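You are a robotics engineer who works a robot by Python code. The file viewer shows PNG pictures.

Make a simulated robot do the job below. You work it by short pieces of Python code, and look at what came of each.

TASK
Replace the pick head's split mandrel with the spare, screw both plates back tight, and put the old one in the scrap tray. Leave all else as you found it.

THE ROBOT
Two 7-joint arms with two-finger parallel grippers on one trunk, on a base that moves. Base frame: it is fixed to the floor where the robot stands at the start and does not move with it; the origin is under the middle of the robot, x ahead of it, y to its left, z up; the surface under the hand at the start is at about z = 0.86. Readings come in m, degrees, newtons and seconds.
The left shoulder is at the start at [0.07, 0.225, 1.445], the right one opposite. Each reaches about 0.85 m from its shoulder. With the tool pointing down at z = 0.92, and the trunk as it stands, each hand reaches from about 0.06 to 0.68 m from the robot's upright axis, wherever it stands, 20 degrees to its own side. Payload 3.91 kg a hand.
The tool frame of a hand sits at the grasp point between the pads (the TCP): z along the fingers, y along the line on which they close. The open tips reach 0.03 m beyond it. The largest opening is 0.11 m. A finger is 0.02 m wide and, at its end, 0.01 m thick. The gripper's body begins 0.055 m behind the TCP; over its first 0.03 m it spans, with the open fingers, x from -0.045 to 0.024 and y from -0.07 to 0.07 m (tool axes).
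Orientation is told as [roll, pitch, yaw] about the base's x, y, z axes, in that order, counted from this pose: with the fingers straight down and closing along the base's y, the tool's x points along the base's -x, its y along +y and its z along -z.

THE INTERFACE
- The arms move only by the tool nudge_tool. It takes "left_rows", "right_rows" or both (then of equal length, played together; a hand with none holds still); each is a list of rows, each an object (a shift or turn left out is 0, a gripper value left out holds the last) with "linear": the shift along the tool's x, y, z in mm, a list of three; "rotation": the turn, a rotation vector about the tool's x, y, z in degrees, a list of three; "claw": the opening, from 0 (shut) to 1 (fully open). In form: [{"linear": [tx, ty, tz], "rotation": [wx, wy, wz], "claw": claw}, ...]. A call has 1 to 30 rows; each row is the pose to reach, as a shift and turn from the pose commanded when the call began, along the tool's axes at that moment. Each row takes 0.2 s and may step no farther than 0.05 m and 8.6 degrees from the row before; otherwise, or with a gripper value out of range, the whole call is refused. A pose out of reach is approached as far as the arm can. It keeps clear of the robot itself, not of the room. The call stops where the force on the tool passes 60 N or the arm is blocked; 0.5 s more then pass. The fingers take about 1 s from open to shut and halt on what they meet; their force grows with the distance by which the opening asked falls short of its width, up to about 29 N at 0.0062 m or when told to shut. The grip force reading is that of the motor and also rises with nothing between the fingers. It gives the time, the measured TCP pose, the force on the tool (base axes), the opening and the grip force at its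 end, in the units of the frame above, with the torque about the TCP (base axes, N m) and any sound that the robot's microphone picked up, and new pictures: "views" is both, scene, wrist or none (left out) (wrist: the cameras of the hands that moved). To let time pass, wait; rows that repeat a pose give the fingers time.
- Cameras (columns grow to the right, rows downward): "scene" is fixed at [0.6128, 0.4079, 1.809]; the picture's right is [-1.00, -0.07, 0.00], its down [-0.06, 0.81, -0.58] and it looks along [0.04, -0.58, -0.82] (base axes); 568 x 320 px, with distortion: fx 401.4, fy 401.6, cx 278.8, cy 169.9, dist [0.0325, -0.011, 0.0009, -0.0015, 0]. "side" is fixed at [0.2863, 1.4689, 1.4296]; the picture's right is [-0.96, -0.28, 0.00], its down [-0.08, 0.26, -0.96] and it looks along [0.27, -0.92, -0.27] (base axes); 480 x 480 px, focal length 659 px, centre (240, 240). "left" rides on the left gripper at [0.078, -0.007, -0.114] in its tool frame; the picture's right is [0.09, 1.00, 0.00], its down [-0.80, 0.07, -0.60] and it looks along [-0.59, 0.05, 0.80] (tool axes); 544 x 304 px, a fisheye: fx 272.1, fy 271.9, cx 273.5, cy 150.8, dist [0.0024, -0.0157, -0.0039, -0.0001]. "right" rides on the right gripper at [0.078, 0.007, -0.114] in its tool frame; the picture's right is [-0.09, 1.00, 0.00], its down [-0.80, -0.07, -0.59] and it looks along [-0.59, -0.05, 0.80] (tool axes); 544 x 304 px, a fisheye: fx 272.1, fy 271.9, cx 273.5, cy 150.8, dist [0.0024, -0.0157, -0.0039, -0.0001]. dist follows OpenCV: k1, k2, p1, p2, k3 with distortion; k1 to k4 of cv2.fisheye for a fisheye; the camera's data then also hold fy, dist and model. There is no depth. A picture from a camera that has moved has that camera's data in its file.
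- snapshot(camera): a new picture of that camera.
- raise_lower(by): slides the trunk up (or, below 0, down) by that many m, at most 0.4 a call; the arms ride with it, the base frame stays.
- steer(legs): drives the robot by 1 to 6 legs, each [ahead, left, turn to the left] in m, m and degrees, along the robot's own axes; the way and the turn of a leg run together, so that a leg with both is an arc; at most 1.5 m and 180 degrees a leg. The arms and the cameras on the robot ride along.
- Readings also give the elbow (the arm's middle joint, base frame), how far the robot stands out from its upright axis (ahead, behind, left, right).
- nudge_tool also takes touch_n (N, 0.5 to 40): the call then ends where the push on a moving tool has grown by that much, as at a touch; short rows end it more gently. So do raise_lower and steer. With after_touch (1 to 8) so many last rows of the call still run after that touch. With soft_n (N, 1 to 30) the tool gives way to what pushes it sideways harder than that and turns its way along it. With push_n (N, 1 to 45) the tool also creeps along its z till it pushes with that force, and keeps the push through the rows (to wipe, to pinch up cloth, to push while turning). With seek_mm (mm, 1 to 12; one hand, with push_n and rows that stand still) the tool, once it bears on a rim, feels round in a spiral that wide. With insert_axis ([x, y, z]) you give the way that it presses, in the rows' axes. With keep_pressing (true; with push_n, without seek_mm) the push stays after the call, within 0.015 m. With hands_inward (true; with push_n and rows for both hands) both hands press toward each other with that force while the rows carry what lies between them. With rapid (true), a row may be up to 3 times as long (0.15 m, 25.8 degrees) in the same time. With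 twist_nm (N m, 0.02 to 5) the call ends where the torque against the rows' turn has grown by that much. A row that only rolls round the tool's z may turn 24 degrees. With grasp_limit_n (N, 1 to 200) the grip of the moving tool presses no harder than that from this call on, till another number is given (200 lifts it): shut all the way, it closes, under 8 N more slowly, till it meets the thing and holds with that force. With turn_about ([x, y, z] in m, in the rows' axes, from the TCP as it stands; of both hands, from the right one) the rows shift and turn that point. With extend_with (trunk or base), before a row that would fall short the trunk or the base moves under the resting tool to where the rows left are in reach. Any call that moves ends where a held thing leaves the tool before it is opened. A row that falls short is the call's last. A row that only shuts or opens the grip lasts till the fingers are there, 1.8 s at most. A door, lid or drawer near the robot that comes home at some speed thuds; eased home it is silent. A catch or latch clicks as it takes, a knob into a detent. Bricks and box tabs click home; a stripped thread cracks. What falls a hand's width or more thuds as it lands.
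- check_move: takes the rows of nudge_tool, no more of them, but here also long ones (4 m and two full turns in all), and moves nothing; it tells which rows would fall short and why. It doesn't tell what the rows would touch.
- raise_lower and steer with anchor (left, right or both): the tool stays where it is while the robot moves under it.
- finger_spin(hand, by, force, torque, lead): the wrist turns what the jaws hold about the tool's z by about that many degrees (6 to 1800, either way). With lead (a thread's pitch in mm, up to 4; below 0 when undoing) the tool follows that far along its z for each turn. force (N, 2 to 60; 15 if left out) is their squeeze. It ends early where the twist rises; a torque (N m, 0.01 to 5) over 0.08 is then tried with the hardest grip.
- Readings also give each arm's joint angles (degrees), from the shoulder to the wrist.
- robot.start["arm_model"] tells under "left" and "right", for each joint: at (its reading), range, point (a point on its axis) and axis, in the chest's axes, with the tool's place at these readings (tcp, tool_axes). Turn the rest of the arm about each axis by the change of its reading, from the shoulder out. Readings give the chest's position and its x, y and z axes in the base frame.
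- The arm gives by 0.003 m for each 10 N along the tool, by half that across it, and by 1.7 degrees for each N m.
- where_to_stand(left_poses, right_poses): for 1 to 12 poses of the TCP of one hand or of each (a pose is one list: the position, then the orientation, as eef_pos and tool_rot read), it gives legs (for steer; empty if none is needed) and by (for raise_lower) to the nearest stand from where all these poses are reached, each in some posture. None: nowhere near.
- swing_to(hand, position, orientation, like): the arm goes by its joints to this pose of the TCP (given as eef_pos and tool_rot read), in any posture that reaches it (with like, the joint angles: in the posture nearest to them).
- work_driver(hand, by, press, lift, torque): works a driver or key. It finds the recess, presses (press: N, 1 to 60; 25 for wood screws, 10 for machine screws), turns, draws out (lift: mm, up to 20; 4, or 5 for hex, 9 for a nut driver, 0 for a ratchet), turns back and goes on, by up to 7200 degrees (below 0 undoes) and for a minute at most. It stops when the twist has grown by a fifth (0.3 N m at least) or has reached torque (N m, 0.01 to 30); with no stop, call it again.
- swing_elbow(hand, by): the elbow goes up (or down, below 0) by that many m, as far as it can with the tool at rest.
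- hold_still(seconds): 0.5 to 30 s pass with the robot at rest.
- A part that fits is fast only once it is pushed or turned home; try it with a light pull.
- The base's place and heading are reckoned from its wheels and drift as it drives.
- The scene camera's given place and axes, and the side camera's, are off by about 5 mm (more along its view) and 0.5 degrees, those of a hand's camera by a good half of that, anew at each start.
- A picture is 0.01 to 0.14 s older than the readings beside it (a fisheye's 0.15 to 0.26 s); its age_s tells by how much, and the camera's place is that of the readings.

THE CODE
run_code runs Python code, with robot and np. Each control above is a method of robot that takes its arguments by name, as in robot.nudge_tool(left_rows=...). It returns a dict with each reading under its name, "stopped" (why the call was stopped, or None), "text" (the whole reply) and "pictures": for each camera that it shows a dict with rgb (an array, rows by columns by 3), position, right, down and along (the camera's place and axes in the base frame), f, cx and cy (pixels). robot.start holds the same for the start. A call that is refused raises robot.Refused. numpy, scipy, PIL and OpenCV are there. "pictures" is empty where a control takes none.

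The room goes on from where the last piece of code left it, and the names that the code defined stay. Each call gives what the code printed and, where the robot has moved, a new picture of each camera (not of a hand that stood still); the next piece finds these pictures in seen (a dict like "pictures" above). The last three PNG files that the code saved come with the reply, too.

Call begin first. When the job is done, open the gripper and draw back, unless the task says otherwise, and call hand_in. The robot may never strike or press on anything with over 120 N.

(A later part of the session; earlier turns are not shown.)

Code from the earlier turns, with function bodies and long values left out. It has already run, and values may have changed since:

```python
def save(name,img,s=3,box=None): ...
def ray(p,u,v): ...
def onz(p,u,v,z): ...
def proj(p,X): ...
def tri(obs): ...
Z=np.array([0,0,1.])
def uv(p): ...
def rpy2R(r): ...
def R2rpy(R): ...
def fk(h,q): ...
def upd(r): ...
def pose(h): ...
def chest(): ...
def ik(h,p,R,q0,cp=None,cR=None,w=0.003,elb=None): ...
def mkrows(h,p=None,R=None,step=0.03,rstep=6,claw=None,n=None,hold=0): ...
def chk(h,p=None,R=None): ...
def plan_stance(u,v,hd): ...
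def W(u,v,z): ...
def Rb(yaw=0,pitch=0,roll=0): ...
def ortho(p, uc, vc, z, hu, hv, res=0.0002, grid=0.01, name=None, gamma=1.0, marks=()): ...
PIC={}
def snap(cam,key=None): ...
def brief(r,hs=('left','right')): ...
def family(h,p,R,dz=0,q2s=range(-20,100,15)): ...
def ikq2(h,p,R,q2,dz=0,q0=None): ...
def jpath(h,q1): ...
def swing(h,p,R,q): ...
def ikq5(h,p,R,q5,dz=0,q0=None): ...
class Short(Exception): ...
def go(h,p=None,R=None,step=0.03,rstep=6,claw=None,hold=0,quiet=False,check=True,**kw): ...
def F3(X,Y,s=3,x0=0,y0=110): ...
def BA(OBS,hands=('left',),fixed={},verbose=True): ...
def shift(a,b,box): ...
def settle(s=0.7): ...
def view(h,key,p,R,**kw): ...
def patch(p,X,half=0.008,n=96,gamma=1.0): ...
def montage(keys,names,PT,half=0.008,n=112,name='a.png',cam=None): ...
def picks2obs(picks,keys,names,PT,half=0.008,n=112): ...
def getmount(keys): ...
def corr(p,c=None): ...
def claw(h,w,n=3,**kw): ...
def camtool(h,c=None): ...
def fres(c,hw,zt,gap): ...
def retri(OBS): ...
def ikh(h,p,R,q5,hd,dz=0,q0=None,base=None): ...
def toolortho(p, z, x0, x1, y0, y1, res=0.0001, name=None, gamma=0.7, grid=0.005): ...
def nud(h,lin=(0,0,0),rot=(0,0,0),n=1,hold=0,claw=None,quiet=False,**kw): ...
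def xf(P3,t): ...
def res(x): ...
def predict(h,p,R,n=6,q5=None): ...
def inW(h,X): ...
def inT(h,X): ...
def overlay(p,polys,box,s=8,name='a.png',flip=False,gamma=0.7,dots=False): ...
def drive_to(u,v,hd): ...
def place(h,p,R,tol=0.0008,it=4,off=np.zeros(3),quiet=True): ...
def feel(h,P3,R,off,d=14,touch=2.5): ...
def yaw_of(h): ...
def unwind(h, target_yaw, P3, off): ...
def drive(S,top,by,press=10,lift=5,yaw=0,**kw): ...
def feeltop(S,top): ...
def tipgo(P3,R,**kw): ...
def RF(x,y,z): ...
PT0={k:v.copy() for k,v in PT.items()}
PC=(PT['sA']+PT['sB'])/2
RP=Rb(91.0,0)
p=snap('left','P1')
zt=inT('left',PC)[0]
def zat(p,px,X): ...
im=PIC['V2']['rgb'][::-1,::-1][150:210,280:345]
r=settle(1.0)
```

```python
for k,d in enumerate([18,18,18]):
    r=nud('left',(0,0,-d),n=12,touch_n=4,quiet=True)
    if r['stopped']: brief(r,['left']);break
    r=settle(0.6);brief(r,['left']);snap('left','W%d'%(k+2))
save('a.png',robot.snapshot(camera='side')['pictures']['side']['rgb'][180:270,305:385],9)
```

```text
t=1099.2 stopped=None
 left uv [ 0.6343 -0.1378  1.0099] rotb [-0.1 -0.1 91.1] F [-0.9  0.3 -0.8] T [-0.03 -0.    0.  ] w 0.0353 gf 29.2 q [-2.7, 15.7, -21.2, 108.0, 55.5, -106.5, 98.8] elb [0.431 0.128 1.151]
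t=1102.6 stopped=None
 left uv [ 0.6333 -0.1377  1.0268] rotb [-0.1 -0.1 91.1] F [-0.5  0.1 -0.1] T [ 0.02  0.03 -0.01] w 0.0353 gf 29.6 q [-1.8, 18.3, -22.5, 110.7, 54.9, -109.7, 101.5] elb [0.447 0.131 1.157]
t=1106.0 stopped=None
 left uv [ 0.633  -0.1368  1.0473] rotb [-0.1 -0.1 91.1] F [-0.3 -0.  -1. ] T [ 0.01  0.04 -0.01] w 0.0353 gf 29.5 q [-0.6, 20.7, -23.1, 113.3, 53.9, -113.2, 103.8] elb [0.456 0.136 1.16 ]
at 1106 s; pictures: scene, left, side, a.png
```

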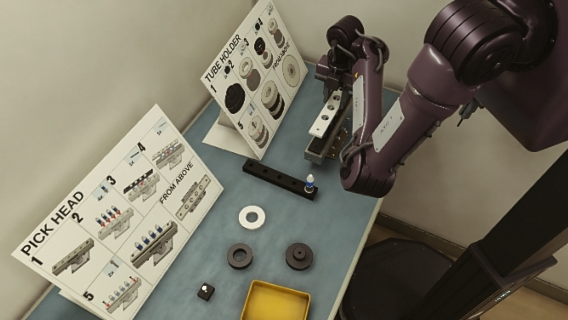

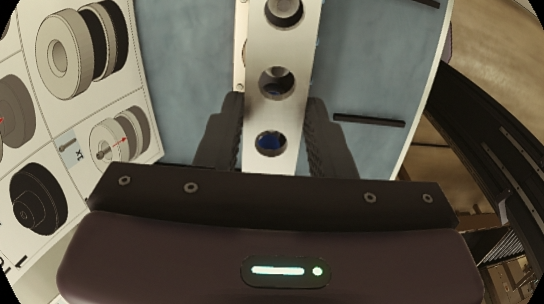

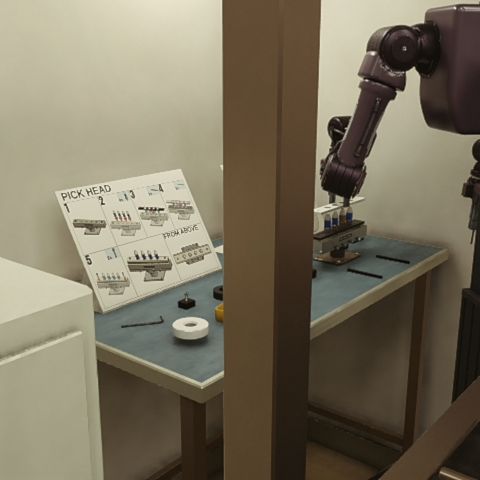

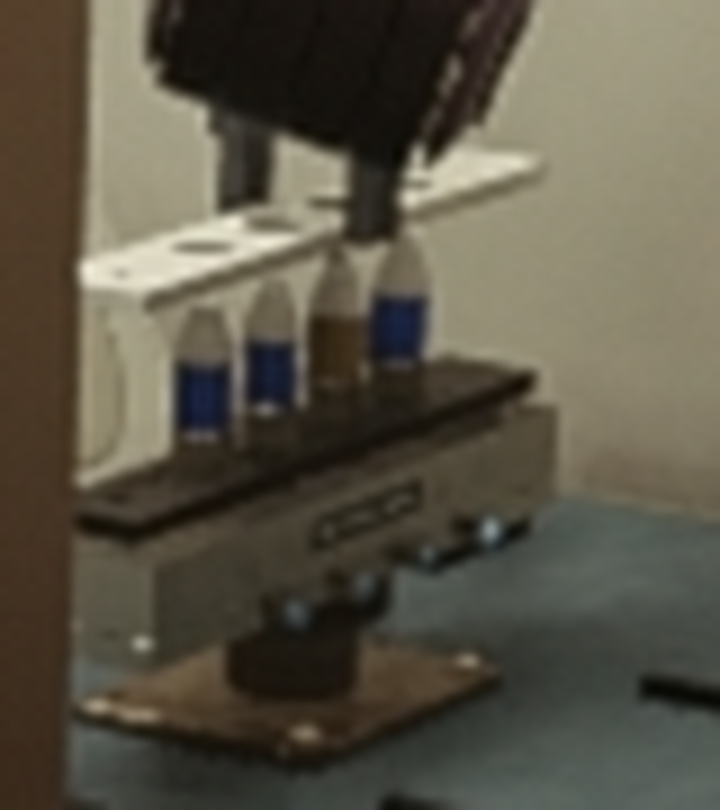

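```python
W_TOP=pose('left')
r=go('left',W(0.575,-0.138,1.046),RP,step=0.015)
r=go('left',W(0.50,-0.138,0.97),RP,step=0.015)
place('left',W(0.472,-0.139,0.92),RP,quiet=False,tol=0.0015)
p=snap('left','WR0')
ortho(corr(p),0.50,-0.14,0.868,0.075,0.13,name='a.png',gamma=0.7)
```

```text
t=1107.2 stopped=None
 left uv [ 0.5743 -0.139   1.0444] rotb [ 0.1  0.7 91.2] F [ 0.8 -0.3 -0.6] T [-0.07  0.03  0.02] w 0.0353 gf 29.2 q [-5.6, 23.7, -31.0, 120.8, 55.0, -111.2, 112.6] elb [0.444 0.169 1.162]
t=1109.3 stopped=None
 left uv [ 0.5001 -0.1387  0.9693] rotb [-0.  -0.2 90.9] F [-0.4 -1.1 -0.1] T [ 0.01 -0.03 -0.01] w 0.0353 gf 29.0 q [-15.0, 18.3, -38.8, 115.6, 58.4, -94.9, 114.3] elb [0.39  0.174 1.158]
t=1114.2 stopped=None
 left uv [ 0.4725 -0.1372  0.9202] rotb [ 0.2 -0.4 90.9] F [-0.  -0.4  0.1] T [0.02 0.01 0.  ] w 0.0353 gf 29.2 q [-21.7, 7.8, -34.2, 108.1, 57.3, -83.0, 108.1] elb [0.328 0.155 1.161]
place err [0.5 1.8 0.2] iters 4
at 1114 s; pictures: scene, left, side, a.png
```

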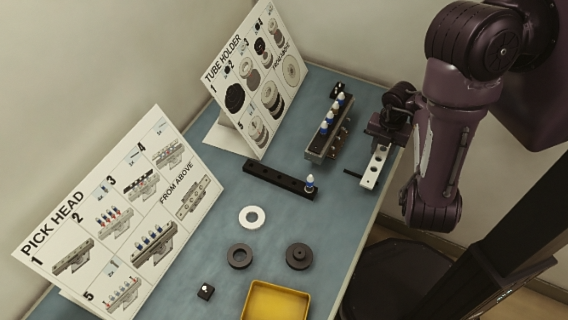

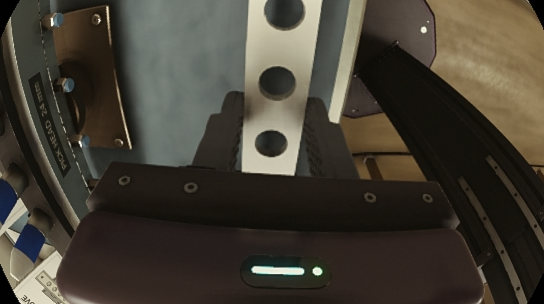

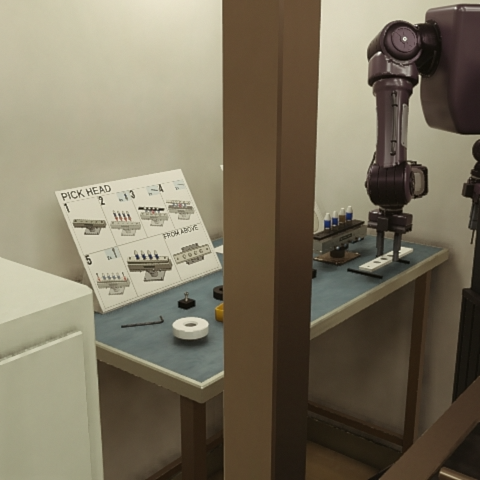

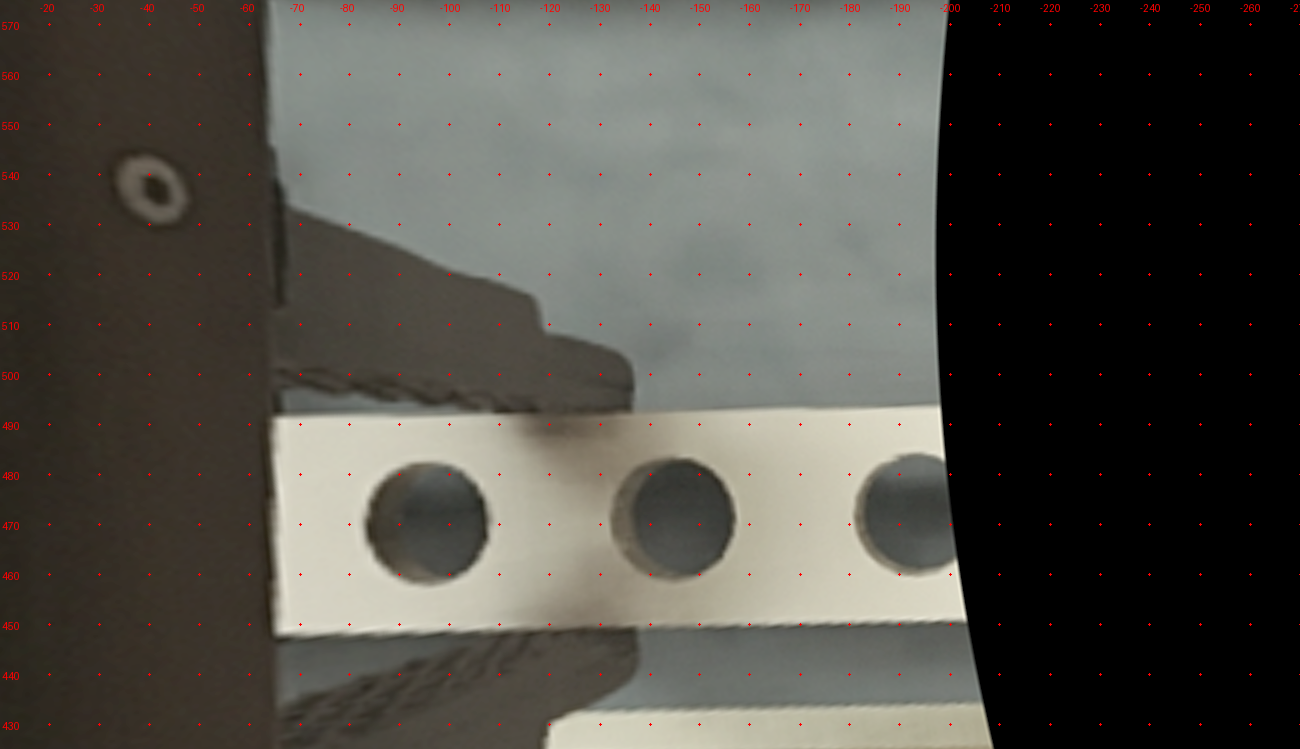

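```python
nud('left',(0,0,12),n=4,quiet=True)
r=nud('left',(0,0,14),n=24,touch_n=3);r=settle();brief(r,['left'])
W_REST=pose('left');snap('left','WR1')
if abs(W_REST[0][2]-0.8995)<0.003:
    claw('left',0.045);r=settle();snap('left','WR2');brief(r,['left'])
    nud('left',(0,0,-30),n=5,quiet=True)
```

```text
t=1120.2 stopped=stopped in row 19 (left hand): the force on the tool changed by as much as was asked; the commanded pose now lies on the row's line, as far along as the tool got
 left uv [ 0.4731 -0.1377  0.8994] rotb [ 0.1 -0.2 91. ] F [-0.2 -0.6  0.2] T [-0.11 -0.04  0.02] w 0.0353 gf 29.1 q [-24.2, 2.2, -28.9, 104.8, 52.9, -77.9, 105.7] elb [0.301 0.145 1.163]
  >> stopped in row 19 (left hand): the force on the tool changed by as much as was asked; the commanded pose now lies on the row's line, as far along as the tool got
t=1121.0 stopped=None
 left uv [ 0.4729 -0.1377  0.8994] rotb [ 0.1 -0.2 91.1] F [ 0.8 -0.8  0.3] T [-0.08 -0.06 -0.02] w 0.0353 gf 28.9 q [-24.2, 2.2, -28.9, 104.8, 52.9, -77.9, 105.8] elb [0.301 0.145 1.163]
t=1122.8 stopped=None
 left uv [ 0.4734 -0.1362  0.8992] rotb [ 0.1 -0.3 91.1] F [-0.3 -0.   0.4] T [-0.01  0.01 -0.03] w 0.0455 gf 0.1 q [-24.2, 2.1, -28.8, 104.8, 52.9, -77.8, 105.7] elb [0.3   0.144 1.162]
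at 1124 s; pictures: scene, left, side
```

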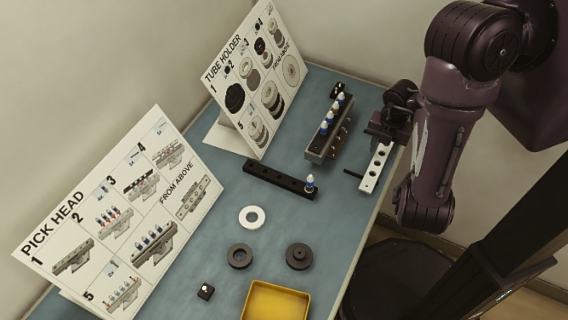

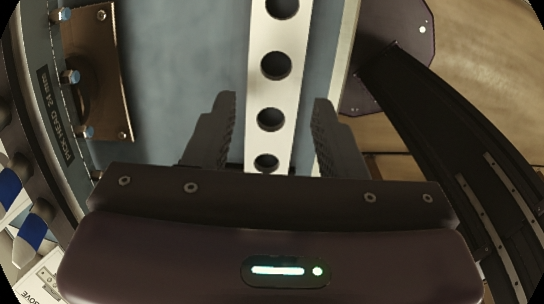

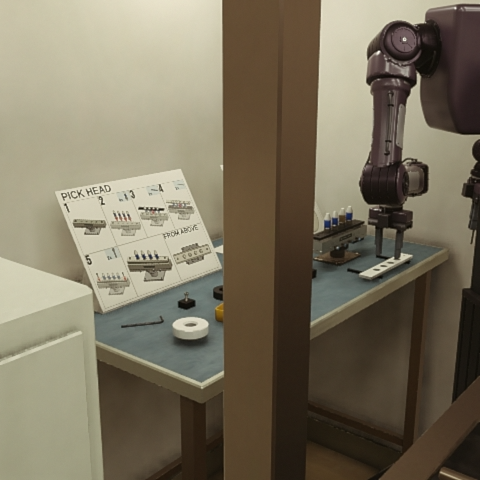

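```python
r=go('left',W(0.56,-0.138,1.03),RP,quiet=True)
r=go('left',W(0.60,-0.138,1.048),RP,quiet=True)
r=go('left',W(0.633,-0.138,1.045),RP,quiet=True)
place('left',W(0.633,-0.138,1.0),RP,quiet=False,tol=0.001)
p=snap('left','B0');zt=inT('left',PC-Z*0.008)[0];print(zt*1000)
toolortho(p,zt[2],-0.045,0.05,-0.035,0.035,name='a.png',gamma=0.6)
```

```text
t=1132.6 stopped=None
 left uv [ 0.6314 -0.1377  0.9985] rotb [-0.2  0.3 91.1] F [-0.3  0.5 -0.6] T [ 0.02 -0.01  0.  ] w 0.0455 gf 0.0 q [-3.4, 14.0, -20.6, 106.4, 57.3, -104.1, 96.1] elb [0.428 0.121 1.15 ]
place err [-1.6  0.3 -1.5] iters 4
[-0.6771 -2.1343 46.5048]
at 1133 s; pictures: scene, left, side, a.png
```

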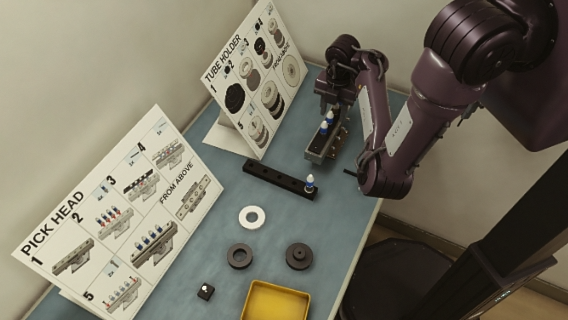

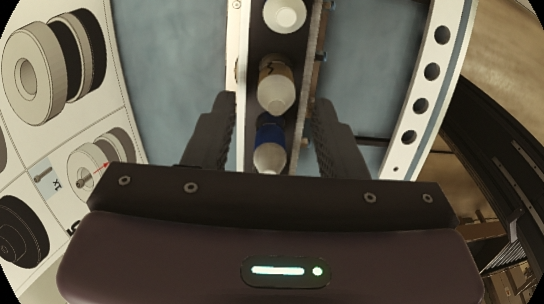

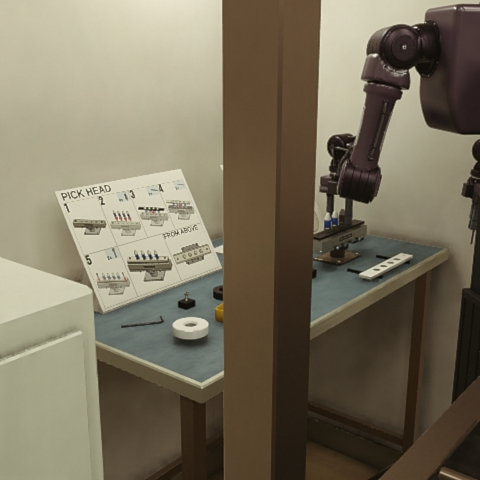

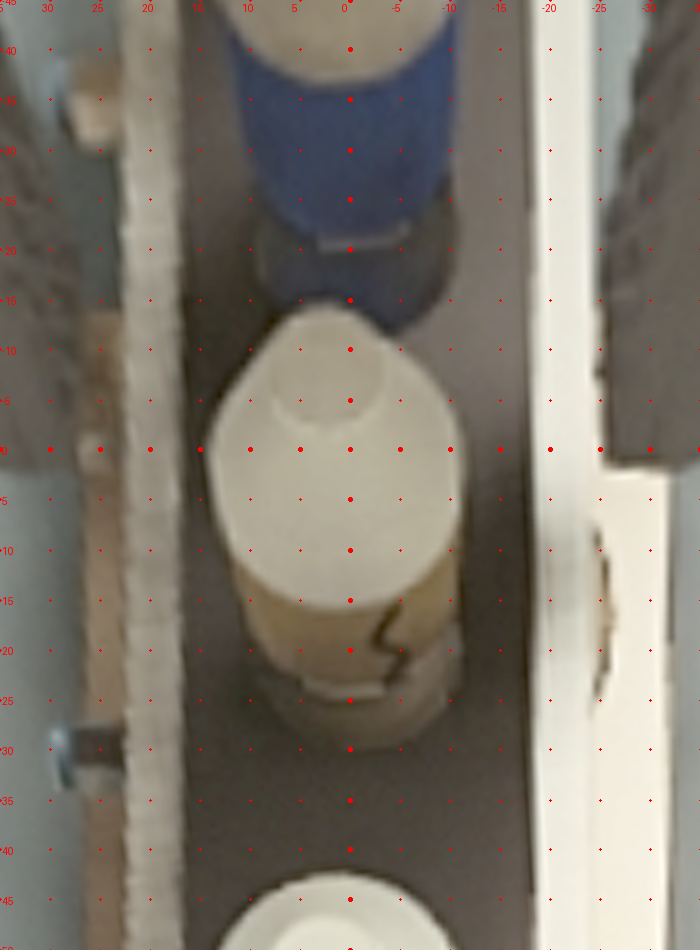

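```python
nud('left',(-0.3,-0.9,19),n=5,quiet=True);settle(0.5)
r=nud('left',(0,0,14),n=28,touch_n=2.5);settle(0.5)
nud('left',(0,0,-3.8),n=2,quiet=True);r=settle();brief(r,['left'])
p=snap('left','B1');zt=inT('left',PC-Z*0.008)[0];print(zt*1000)
toolortho(p,zt[2],-0.035,0.05,-0.035,0.035,name='a.png',gamma=0.6)
```

```text
t=1139.3 stopped=stopped in row 21 (left hand): the force on the tool changed by as much as was asked; the commanded pose now lies on the row's line, as far along as the tool got
 left uv [ 0.6342 -0.1388  0.9703] rotb [-0.1  0.2 91. ] F [-0.6  2.6  1.8] T [ 0.05  0.06 -0.02] w 0.0453 gf 0.5 q [-4.2, 8.7, -17.2, 101.5, 57.2, -98.4, 91.6] elb [0.405 0.108 1.147]
  >> stopped in row 21 (left hand): the force on the tool changed by as much as was asked; the commanded pose now lies on the row's line, as far along as the tool got
t=1141.3 stopped=None
 left uv [ 0.6329 -0.1369  0.9738] rotb [-0.2  0.3 91.1] F [-0.3 -0.7  0.8] T [0.   0.   0.01] w 0.0452 gf 0.0 q [-4.5, 9.6, -17.7, 102.6, 57.4, -99.1, 92.2] elb [0.408 0.108 1.148]
[ 0.1872 -0.6843 21.8038]
at 1141 s; pictures: scene, left, side, a.png
```

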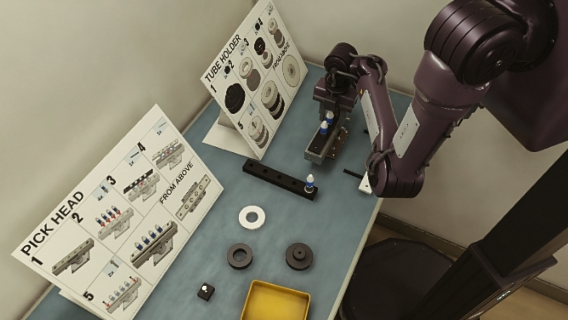

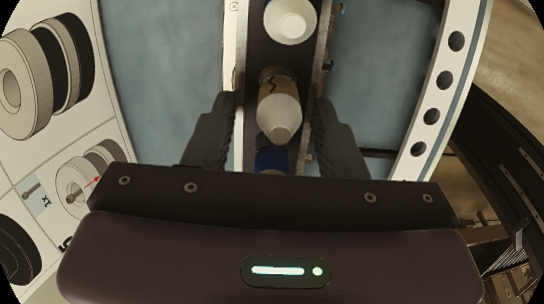

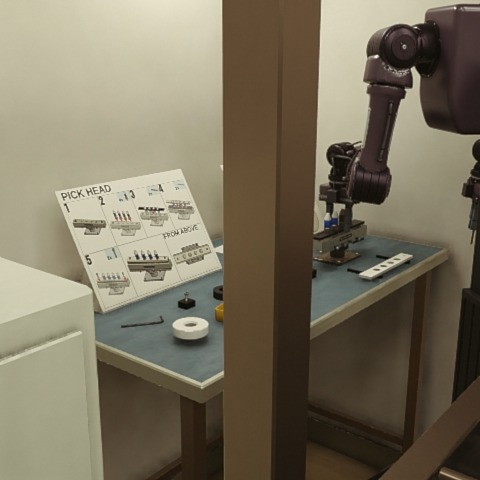

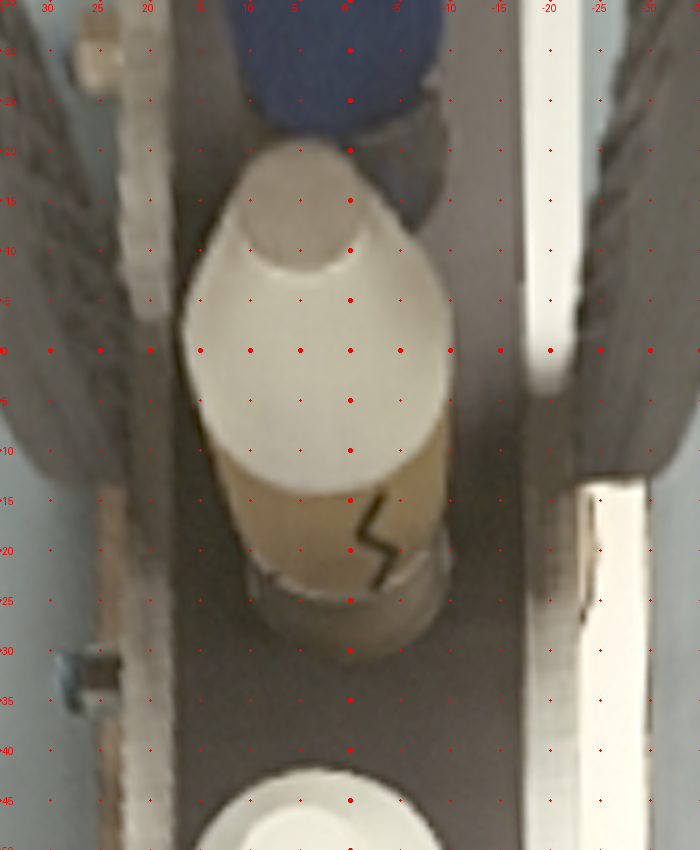

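```python
nud('left',(0.6,0.2,0),quiet=True)
claw('left',0.039);r=claw('left',0.0,n=3);r=settle();brief(r,['left'])
B_GRIP=pose('left');snap('left','B2')
ims=[]
for k,d in enumerate([10,16]):
    r=nud('left',(0,0,-d),n=10,touch_n=4,quiet=True)
    if r['stopped']: brief(r,['left']);break
    r=settle(0.6);brief(r,['left']);snap('left','B%d'%(k+3));ims.append(snap('side')['rgb'][180:270,305:385])
save('a.png',np.hstack(ims),8)
```

```text
t=1145.0 stopped=None
 left uv [ 0.6346 -0.1363  0.9735] rotb [ 0.   0.2 91.1] F [-0.3  0.5 -0.6] T [0.19 0.05 0.02] w 0.0354 gf 29.0 q [-4.2, 9.4, -17.5, 102.2, 57.3, -99.2, 92.1] elb [0.409 0.106 1.146]
t=1147.8 stopped=None
 left uv [ 0.6352 -0.1387  0.9824] rotb [ 0.   0.2 91.1] F [ 0.2  0.4 -1.4] T [-0.01 -0.04  0.04] w 0.0354 gf 29.6 q [-3.7, 11.1, -18.8, 103.4, 57.3, -101.1, 93.7] elb [0.412 0.112 1.146]
t=1150.7 stopped=None
 left uv [ 0.6354 -0.1388  0.9976] rotb [ 0.1  0.1 91.1] F [-1.2  0.9 -1. ] T [0.06 0.01 0.01] w 0.0354 gf 28.8 q [-2.8, 14.1, -20.6, 106.0, 57.0, -104.6, 96.3] elb [0.43  0.123 1.154]
at 1151 s; pictures: scene, left, side, a.png
```

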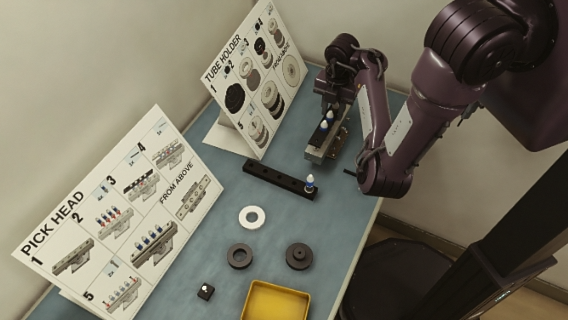

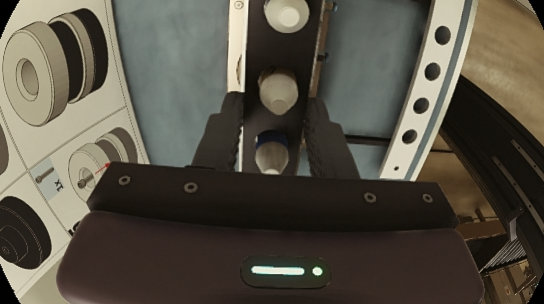

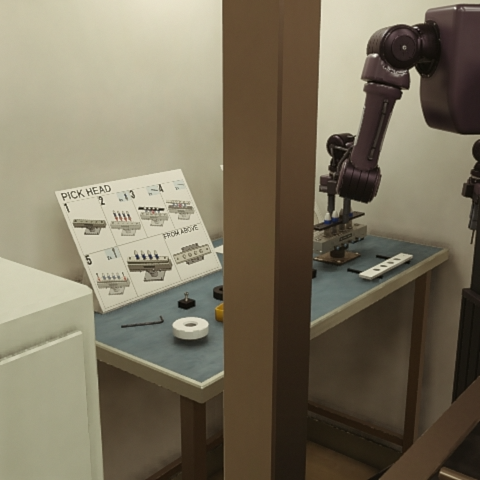

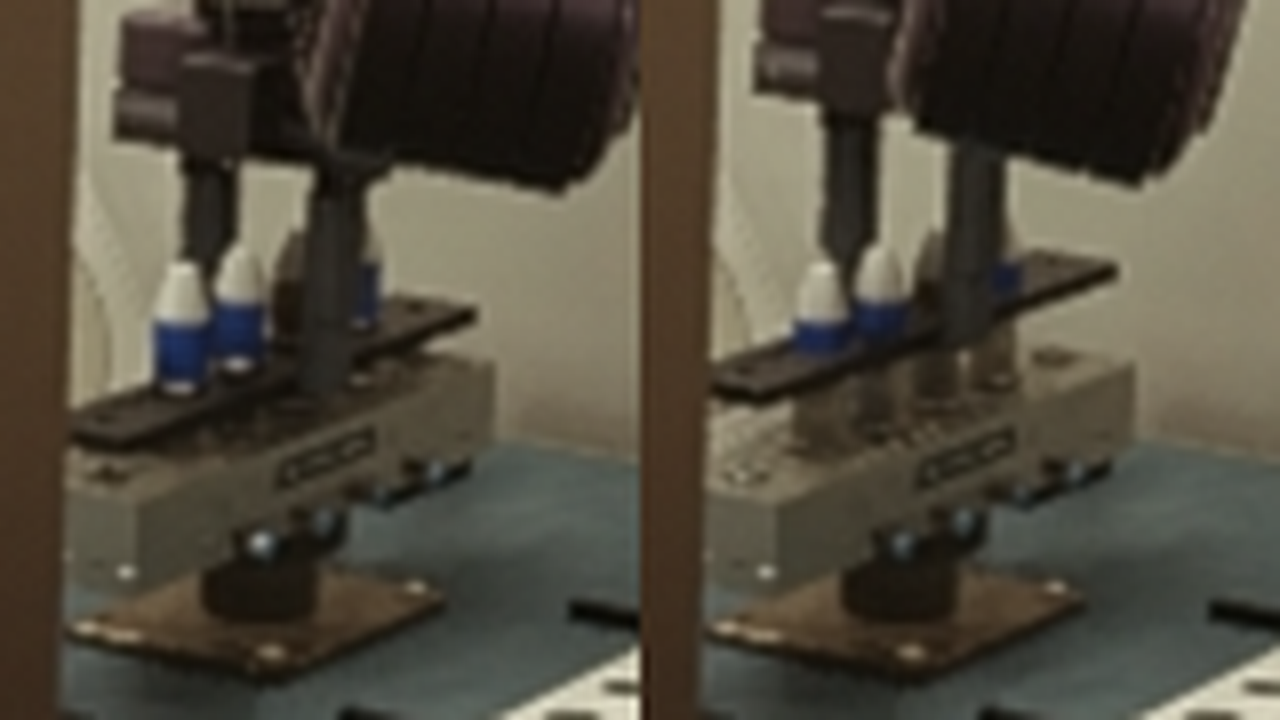

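```python
ims=[]
for k,d in enumerate([16,16,15]):
    r=nud('left',(0,0,-d),n=10,touch_n=4,quiet=True)
    if r['stopped']: brief(r,['left']);break
    r=settle(0.6);brief(r,['left']);snap('left','B%d'%(k+5));ims.append(snap('side')['rgb'][180:270,305:385])
save('a.png',np.hstack(ims),6)
```

```text
t=1153.7 stopped=None
 left uv [ 0.6342 -0.1379  1.0156] rotb [ 0.1  0.2 91.1] F [-0.8 -0.2 -0.8] T [-0.03  0.04  0.  ] w 0.0354 gf 29.3 q [-2.2, 16.5, -21.6, 108.5, 56.5, -107.5, 98.4] elb [0.44  0.128 1.154]
t=1156.7 stopped=None
 left uv [ 0.6348 -0.1381  1.0331] rotb [ 0.   0.2 91.1] F [ 0.8  0.9 -1.1] T [-0.01 -0.02 -0.02] w 0.0354 gf 28.6 q [-1.3, 19.0, -22.7, 111.1, 55.7, -110.7, 101.0] elb [0.448 0.137 1.157]
t=1159.8 stopped=None
 left uv [ 0.6345 -0.1371  1.0469] rotb [ 0.   0.2 91.1] F [ 0.9  0.  -1.4] T [-0.   -0.04  0.01] w 0.0354 gf 28.9 q [-0.5, 20.9, -23.2, 113.3, 54.9, -113.5, 102.9] elb [0.459 0.14  1.161]
at 1160 s; pictures: scene, left, side, a.png
```

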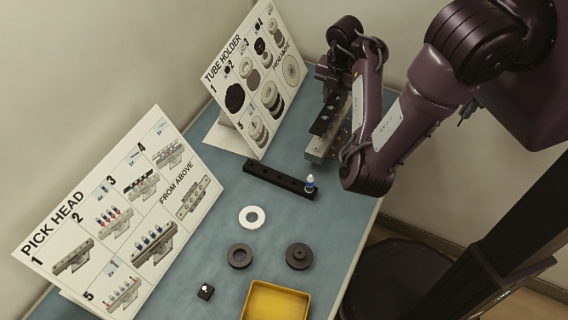

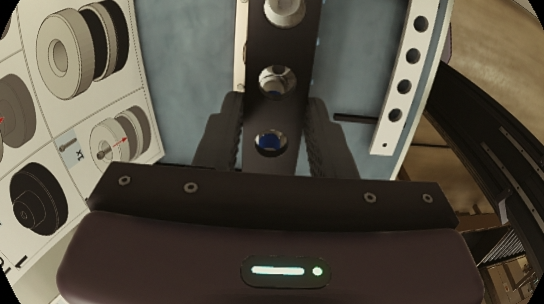

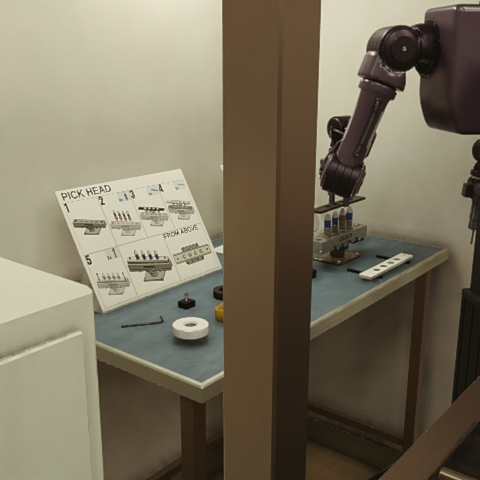

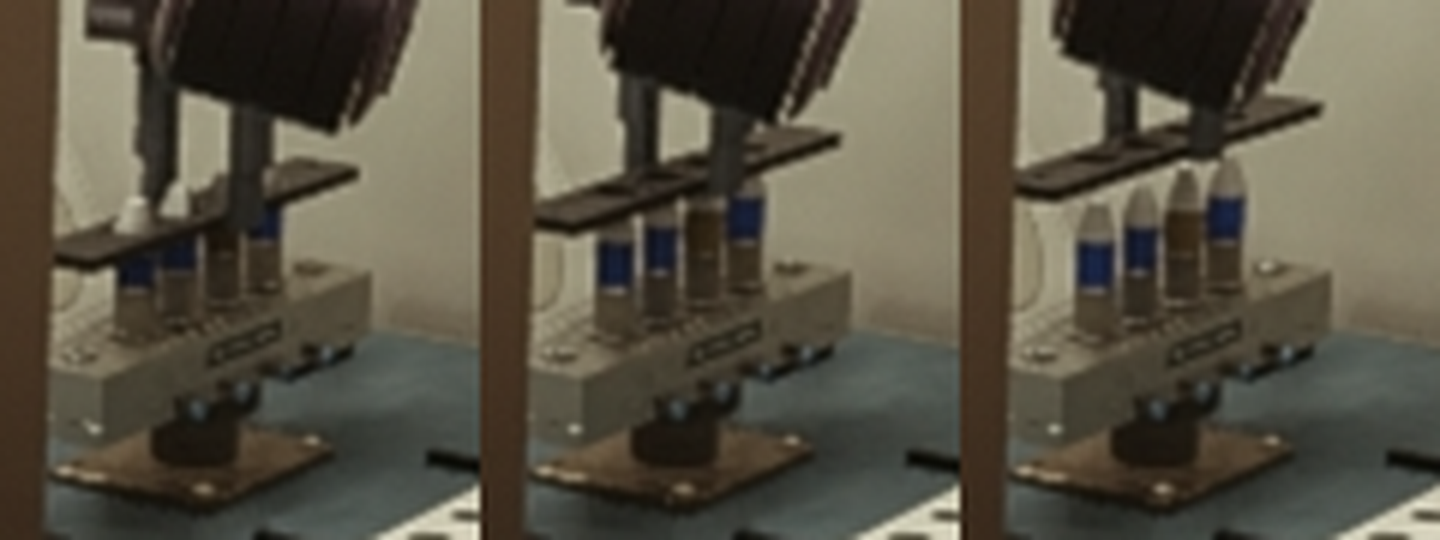

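```python
B_TOP=pose('left')
r=go('left',W(0.575,-0.138,1.045),RP,step=0.015,quiet=True)
r=go('left',W(0.532,-0.138,1.0),RP,step=0.015,quiet=True)
r=go('left',W(0.531,-0.138,0.93),RP,step=0.015,quiet=True)
place('left',W(0.531,-0.138,0.912),RP,quiet=False,tol=0.0015,it=2)
p=snap('left','BR0');save('a.png',p['rgb'][::-1,::-1][125:304,120:420],4)
```

```text
t=1166.5 stopped=None
 left uv [ 0.5316 -0.1384  0.9127] rotb [ 0.1  0.  91. ] F [ 0.1 -0.3 -2.3] T [-0.02  0.   -0.03] w 0.0354 gf 29.5 q [-18.3, 1.1, -22.1, 103.4, 54.5, -82.9, 97.7] elb [0.324 0.118 1.151]
place err [ 0.6 -0.4  0.7] iters 2
at 1167 s; pictures: scene, left, side, a.png
```

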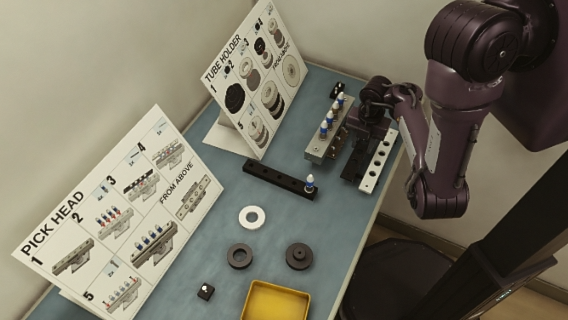

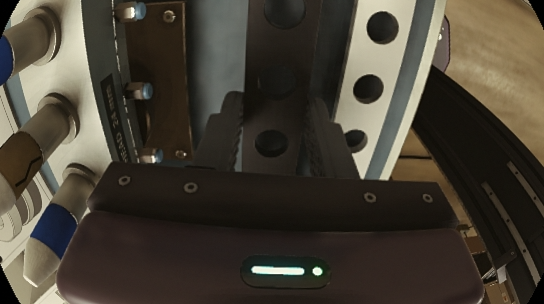

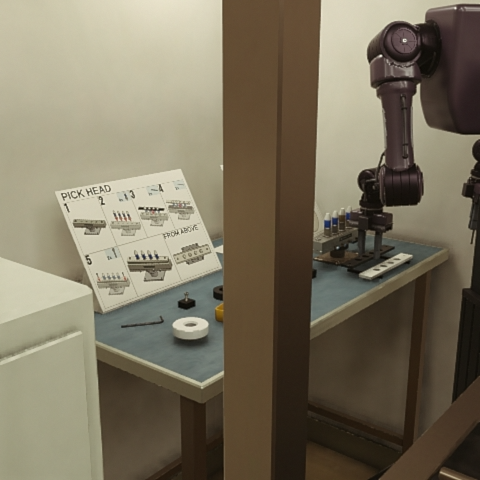

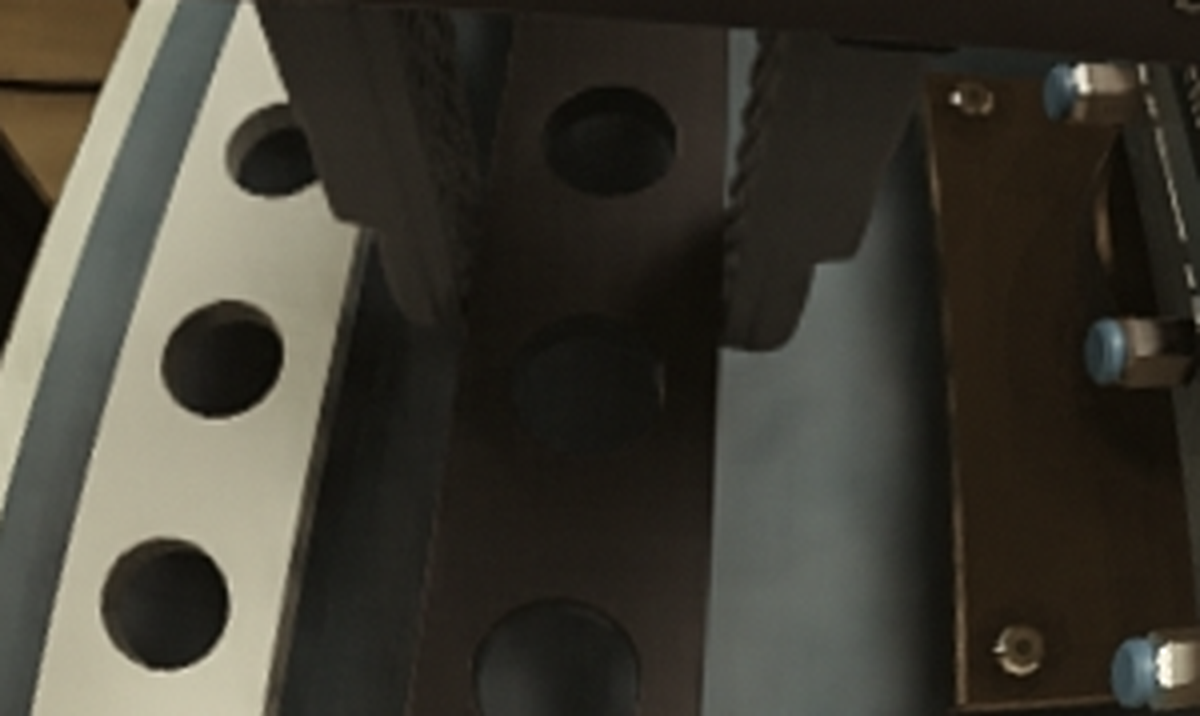

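```python
nud('left',(0,0,7),n=3,quiet=True)
r=nud('left',(0,0,13),n=24,touch_n=3);r=settle();brief(r,['left'])
B_REST=pose('left');snap('left','BR1')
if abs(B_REST[0][2]-0.898)<0.003:
    claw('left',0.044);r=settle();snap('left','BR2');brief(r,['left'])
    nud('left',(0,0,-30),n=5,quiet=True)
    r=go('left',W(0.54,-0.14,1.02),RP,quiet=True)
    claw('left',0.06)
    p=view('left','M0',W(0.60,-0.14,1.045),Rb(25,0))
    save('a.png',p['rgb'][::-1,::-1],3,(0,110,544,304))
```

```text
t=1171.2 stopped=stopped in row 16 (left hand): the force on the tool changed by as much as was asked; the commanded pose now lies on the row's line, as far along as the tool got
 left uv [ 0.5313 -0.1388  0.8981] rotb [ 0.1  0.1 91. ] F [-0.5  0.3 -1.3] T [-0.04 -0.05  0.03] w 0.0354 gf 29.3 q [-18.8, -2.9, -18.5, 100.5, 51.6, -79.3, 96.2] elb [0.309 0.109 1.156]
  >> stopped in row 16 (left hand): the force on the tool changed by as much as was asked; the commanded pose now lies on the row's line, as far along as the tool got
t=1171.9 stopped=None
 left uv [ 0.5314 -0.138   0.8977] rotb [ 0.1  0.  91. ] F [ 0.4  0.5 -1.2] T [ 0.   -0.01  0.01] w 0.0354 gf 28.7 q [-19.0, -2.8, -18.5, 100.7, 51.6, -79.3, 96.2] elb [0.309 0.109 1.152]
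t=1173.8 stopped=None
 left uv [ 0.5314 -0.1377  0.8973] rotb [ 0.   0.4 91.1] F [ 0.1 -0.7 -0.4] T [-0.   -0.02 -0.05] w 0.0436 gf 0.1 q [-19.5, -3.6, -17.7, 100.9, 50.9, -78.5, 95.8] elb [0.301 0.105 1.157]
t=1180.3 stopped=None
 left uv [ 0.6021 -0.141   1.0448] rotb [ 0.   0.2 24.9] F [-0.8  0.1  0.5] T [-0.01  0.03  0.  ] w 0.0595 gf 0.1 q [-7.2, 15.8, -20.0, 118.4, 38.5, -110.0, 50.1] elb [0.416 0.143 1.152]
at 1181 s; pictures: scene, left, side, a.png
```

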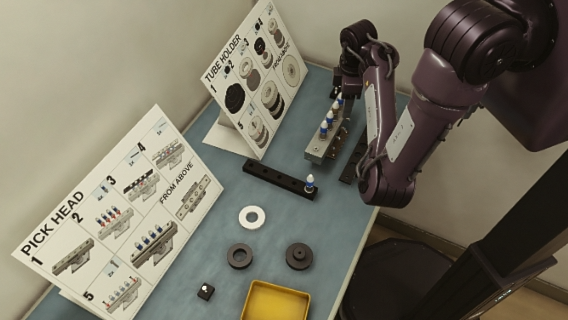

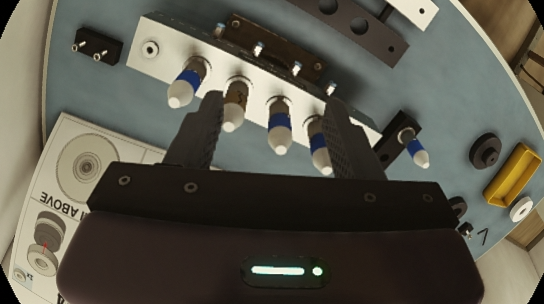

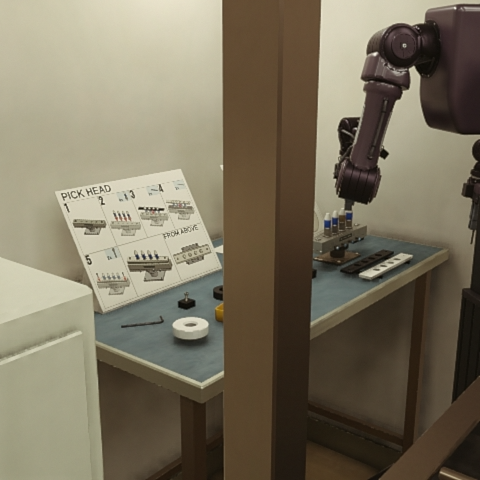

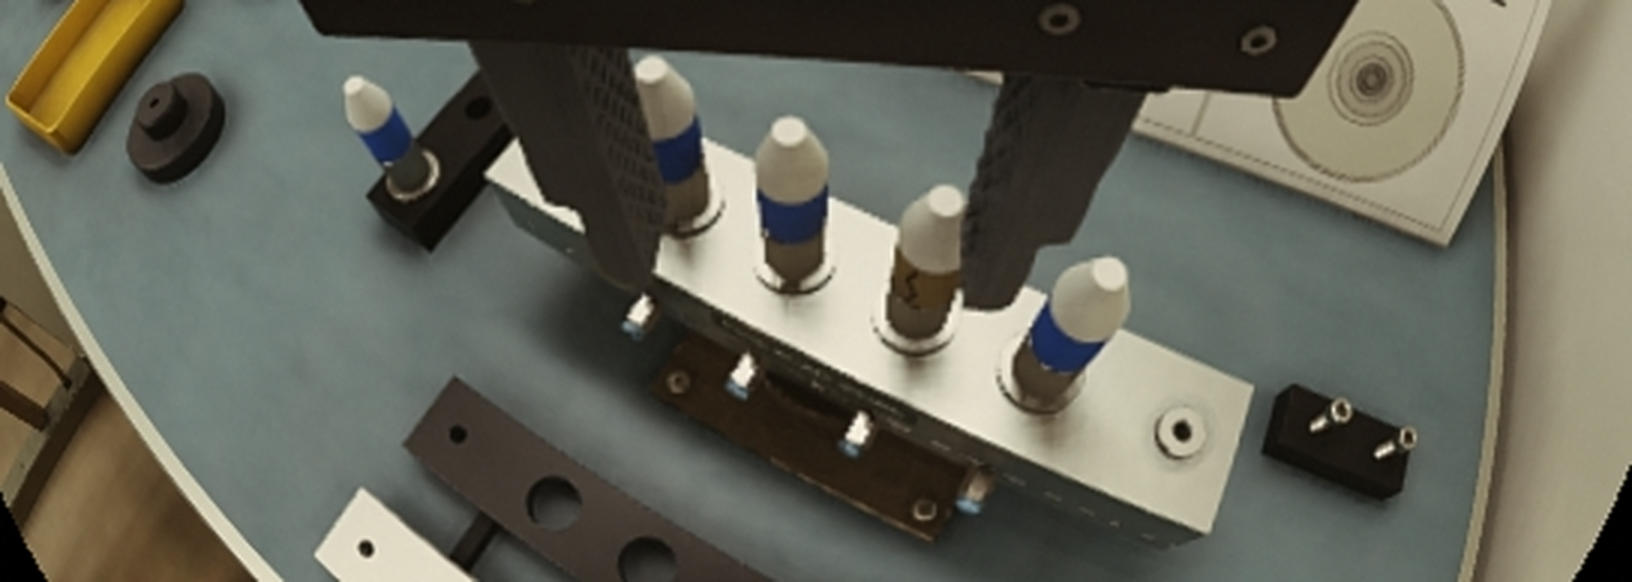

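```python
claw('left',0.034)
M3=W(0.6338,-0.1575,0.940)
r=go('left',W(0.62,-0.155,1.05),RP,quiet=True)
r=go('left',M3+Z*0.108,RP,quiet=True)
place('left',M3+Z*0.075,RP,quiet=False,tol=0.0012,it=2)
p=snap('left','M1');zt=inT('left',M3+Z*0.004)[0];print(zt*1000)
toolortho(p,zt[2],-0.04,0.06,-0.035,0.035,name='a.png',gamma=0.9)
```

```text
t=1188.0 stopped=None
 left uv [ 0.6358 -0.1555  1.0141] rotb [-0.1  0.2 91. ] F [-0.5  0.1 -0.1] T [ 0.04 -0.    0.  ] w 0.0336 gf 0.1 q [0.3, 15.5, -23.5, 106.3, 55.7, -107.4, 100.3] elb [0.443 0.118 1.152]
place err [ 2.   2.  -0.9] iters 2
[ 1.7103  2.1168 70.1028]
at 1188 s; pictures: scene, left, side, a.png
```

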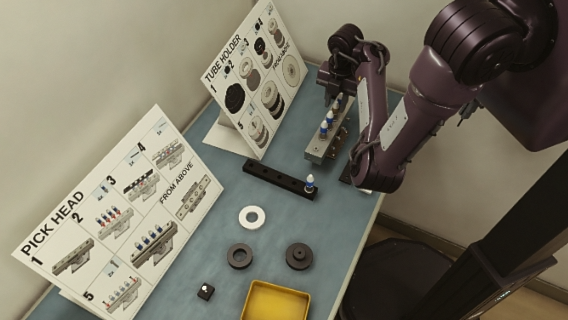

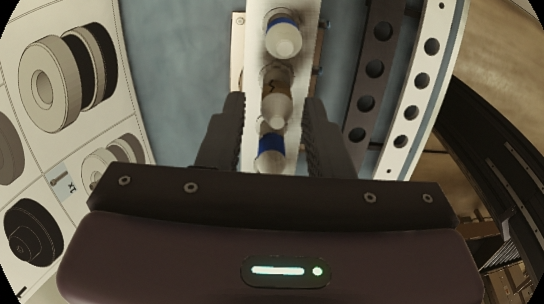

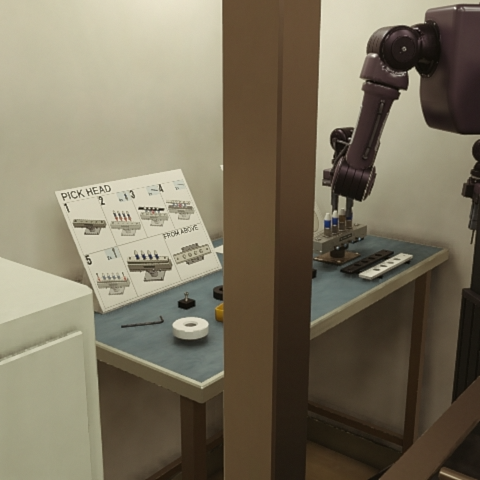

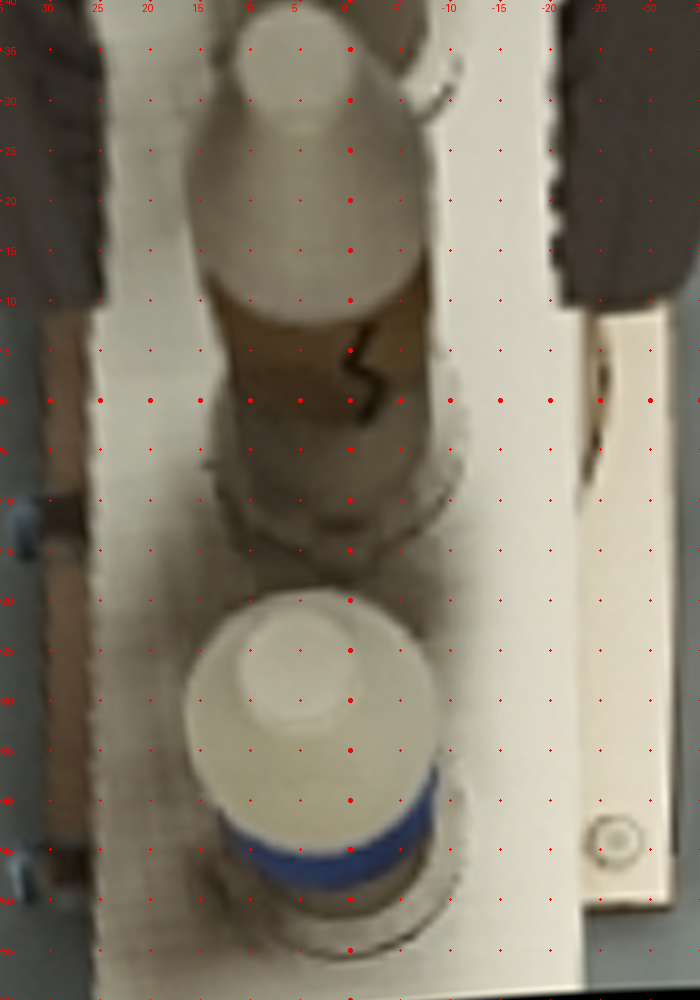

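```python
nud('left',(2.8,1.3,26),n=6,quiet=True);r=settle();brief(r,['left'])
p=snap('left','M2');zt=inT('left',M3+Z*0.004)[0];print(zt*1000)
toolortho(p,zt[2],-0.04,0.06,-0.035,0.035,name='a.png',gamma=0.8)
claw('left',0.022);r=claw('left',0.0,n=3);r=settle();brief(r,['left'])
M_GRIP=pose('left');snap('left','M3')
r=nud('left',(0,0,-32),n=22,touch_n=5);r=settle()
p=snap('left','M4')
save('b.png',snap('side')['rgb'][180:270,305:385],8)
```

```text
t=1190.3 stopped=None
 left uv [ 0.6341 -0.1571  0.989 ] rotb [-0.1  0.2 91. ] F [0.4 0.7 0.1] T [-0.   -0.02  0.01] w 0.0336 gf 0.1 q [-1.0, 11.3, -21.6, 102.3, 56.2, -102.2, 97.1] elb [0.425 0.103 1.15 ]
[ 0.2609  0.4336 45.0005]
t=1193.7 stopped=None
 left uv [ 0.6342 -0.1567  0.9886] rotb [-0.1  0.  91. ] F [1.2 2.3 0.1] T [ 0.16 -0.05 -0.03] w 0.0184 gf 29.3 q [-0.8, 11.6, -22.1, 102.2, 56.2, -102.3, 97.6] elb [0.425 0.102 1.15 ]
t=1198.4 stopped=None
 left uv [ 0.6326 -0.1599  1.0197] rotb [ 0.   0.2 90.9] F [-0.7  0.9 -0.1] T [-0.   -0.02  0.  ] w 0.0184 gf 29.3 q [1.0, 16.3, -24.5, 107.0, 55.3, -108.6, 101.9] elb [0.449 0.117 1.153]
at 1199 s; pictures: scene, left, side, a.png, b.png
```

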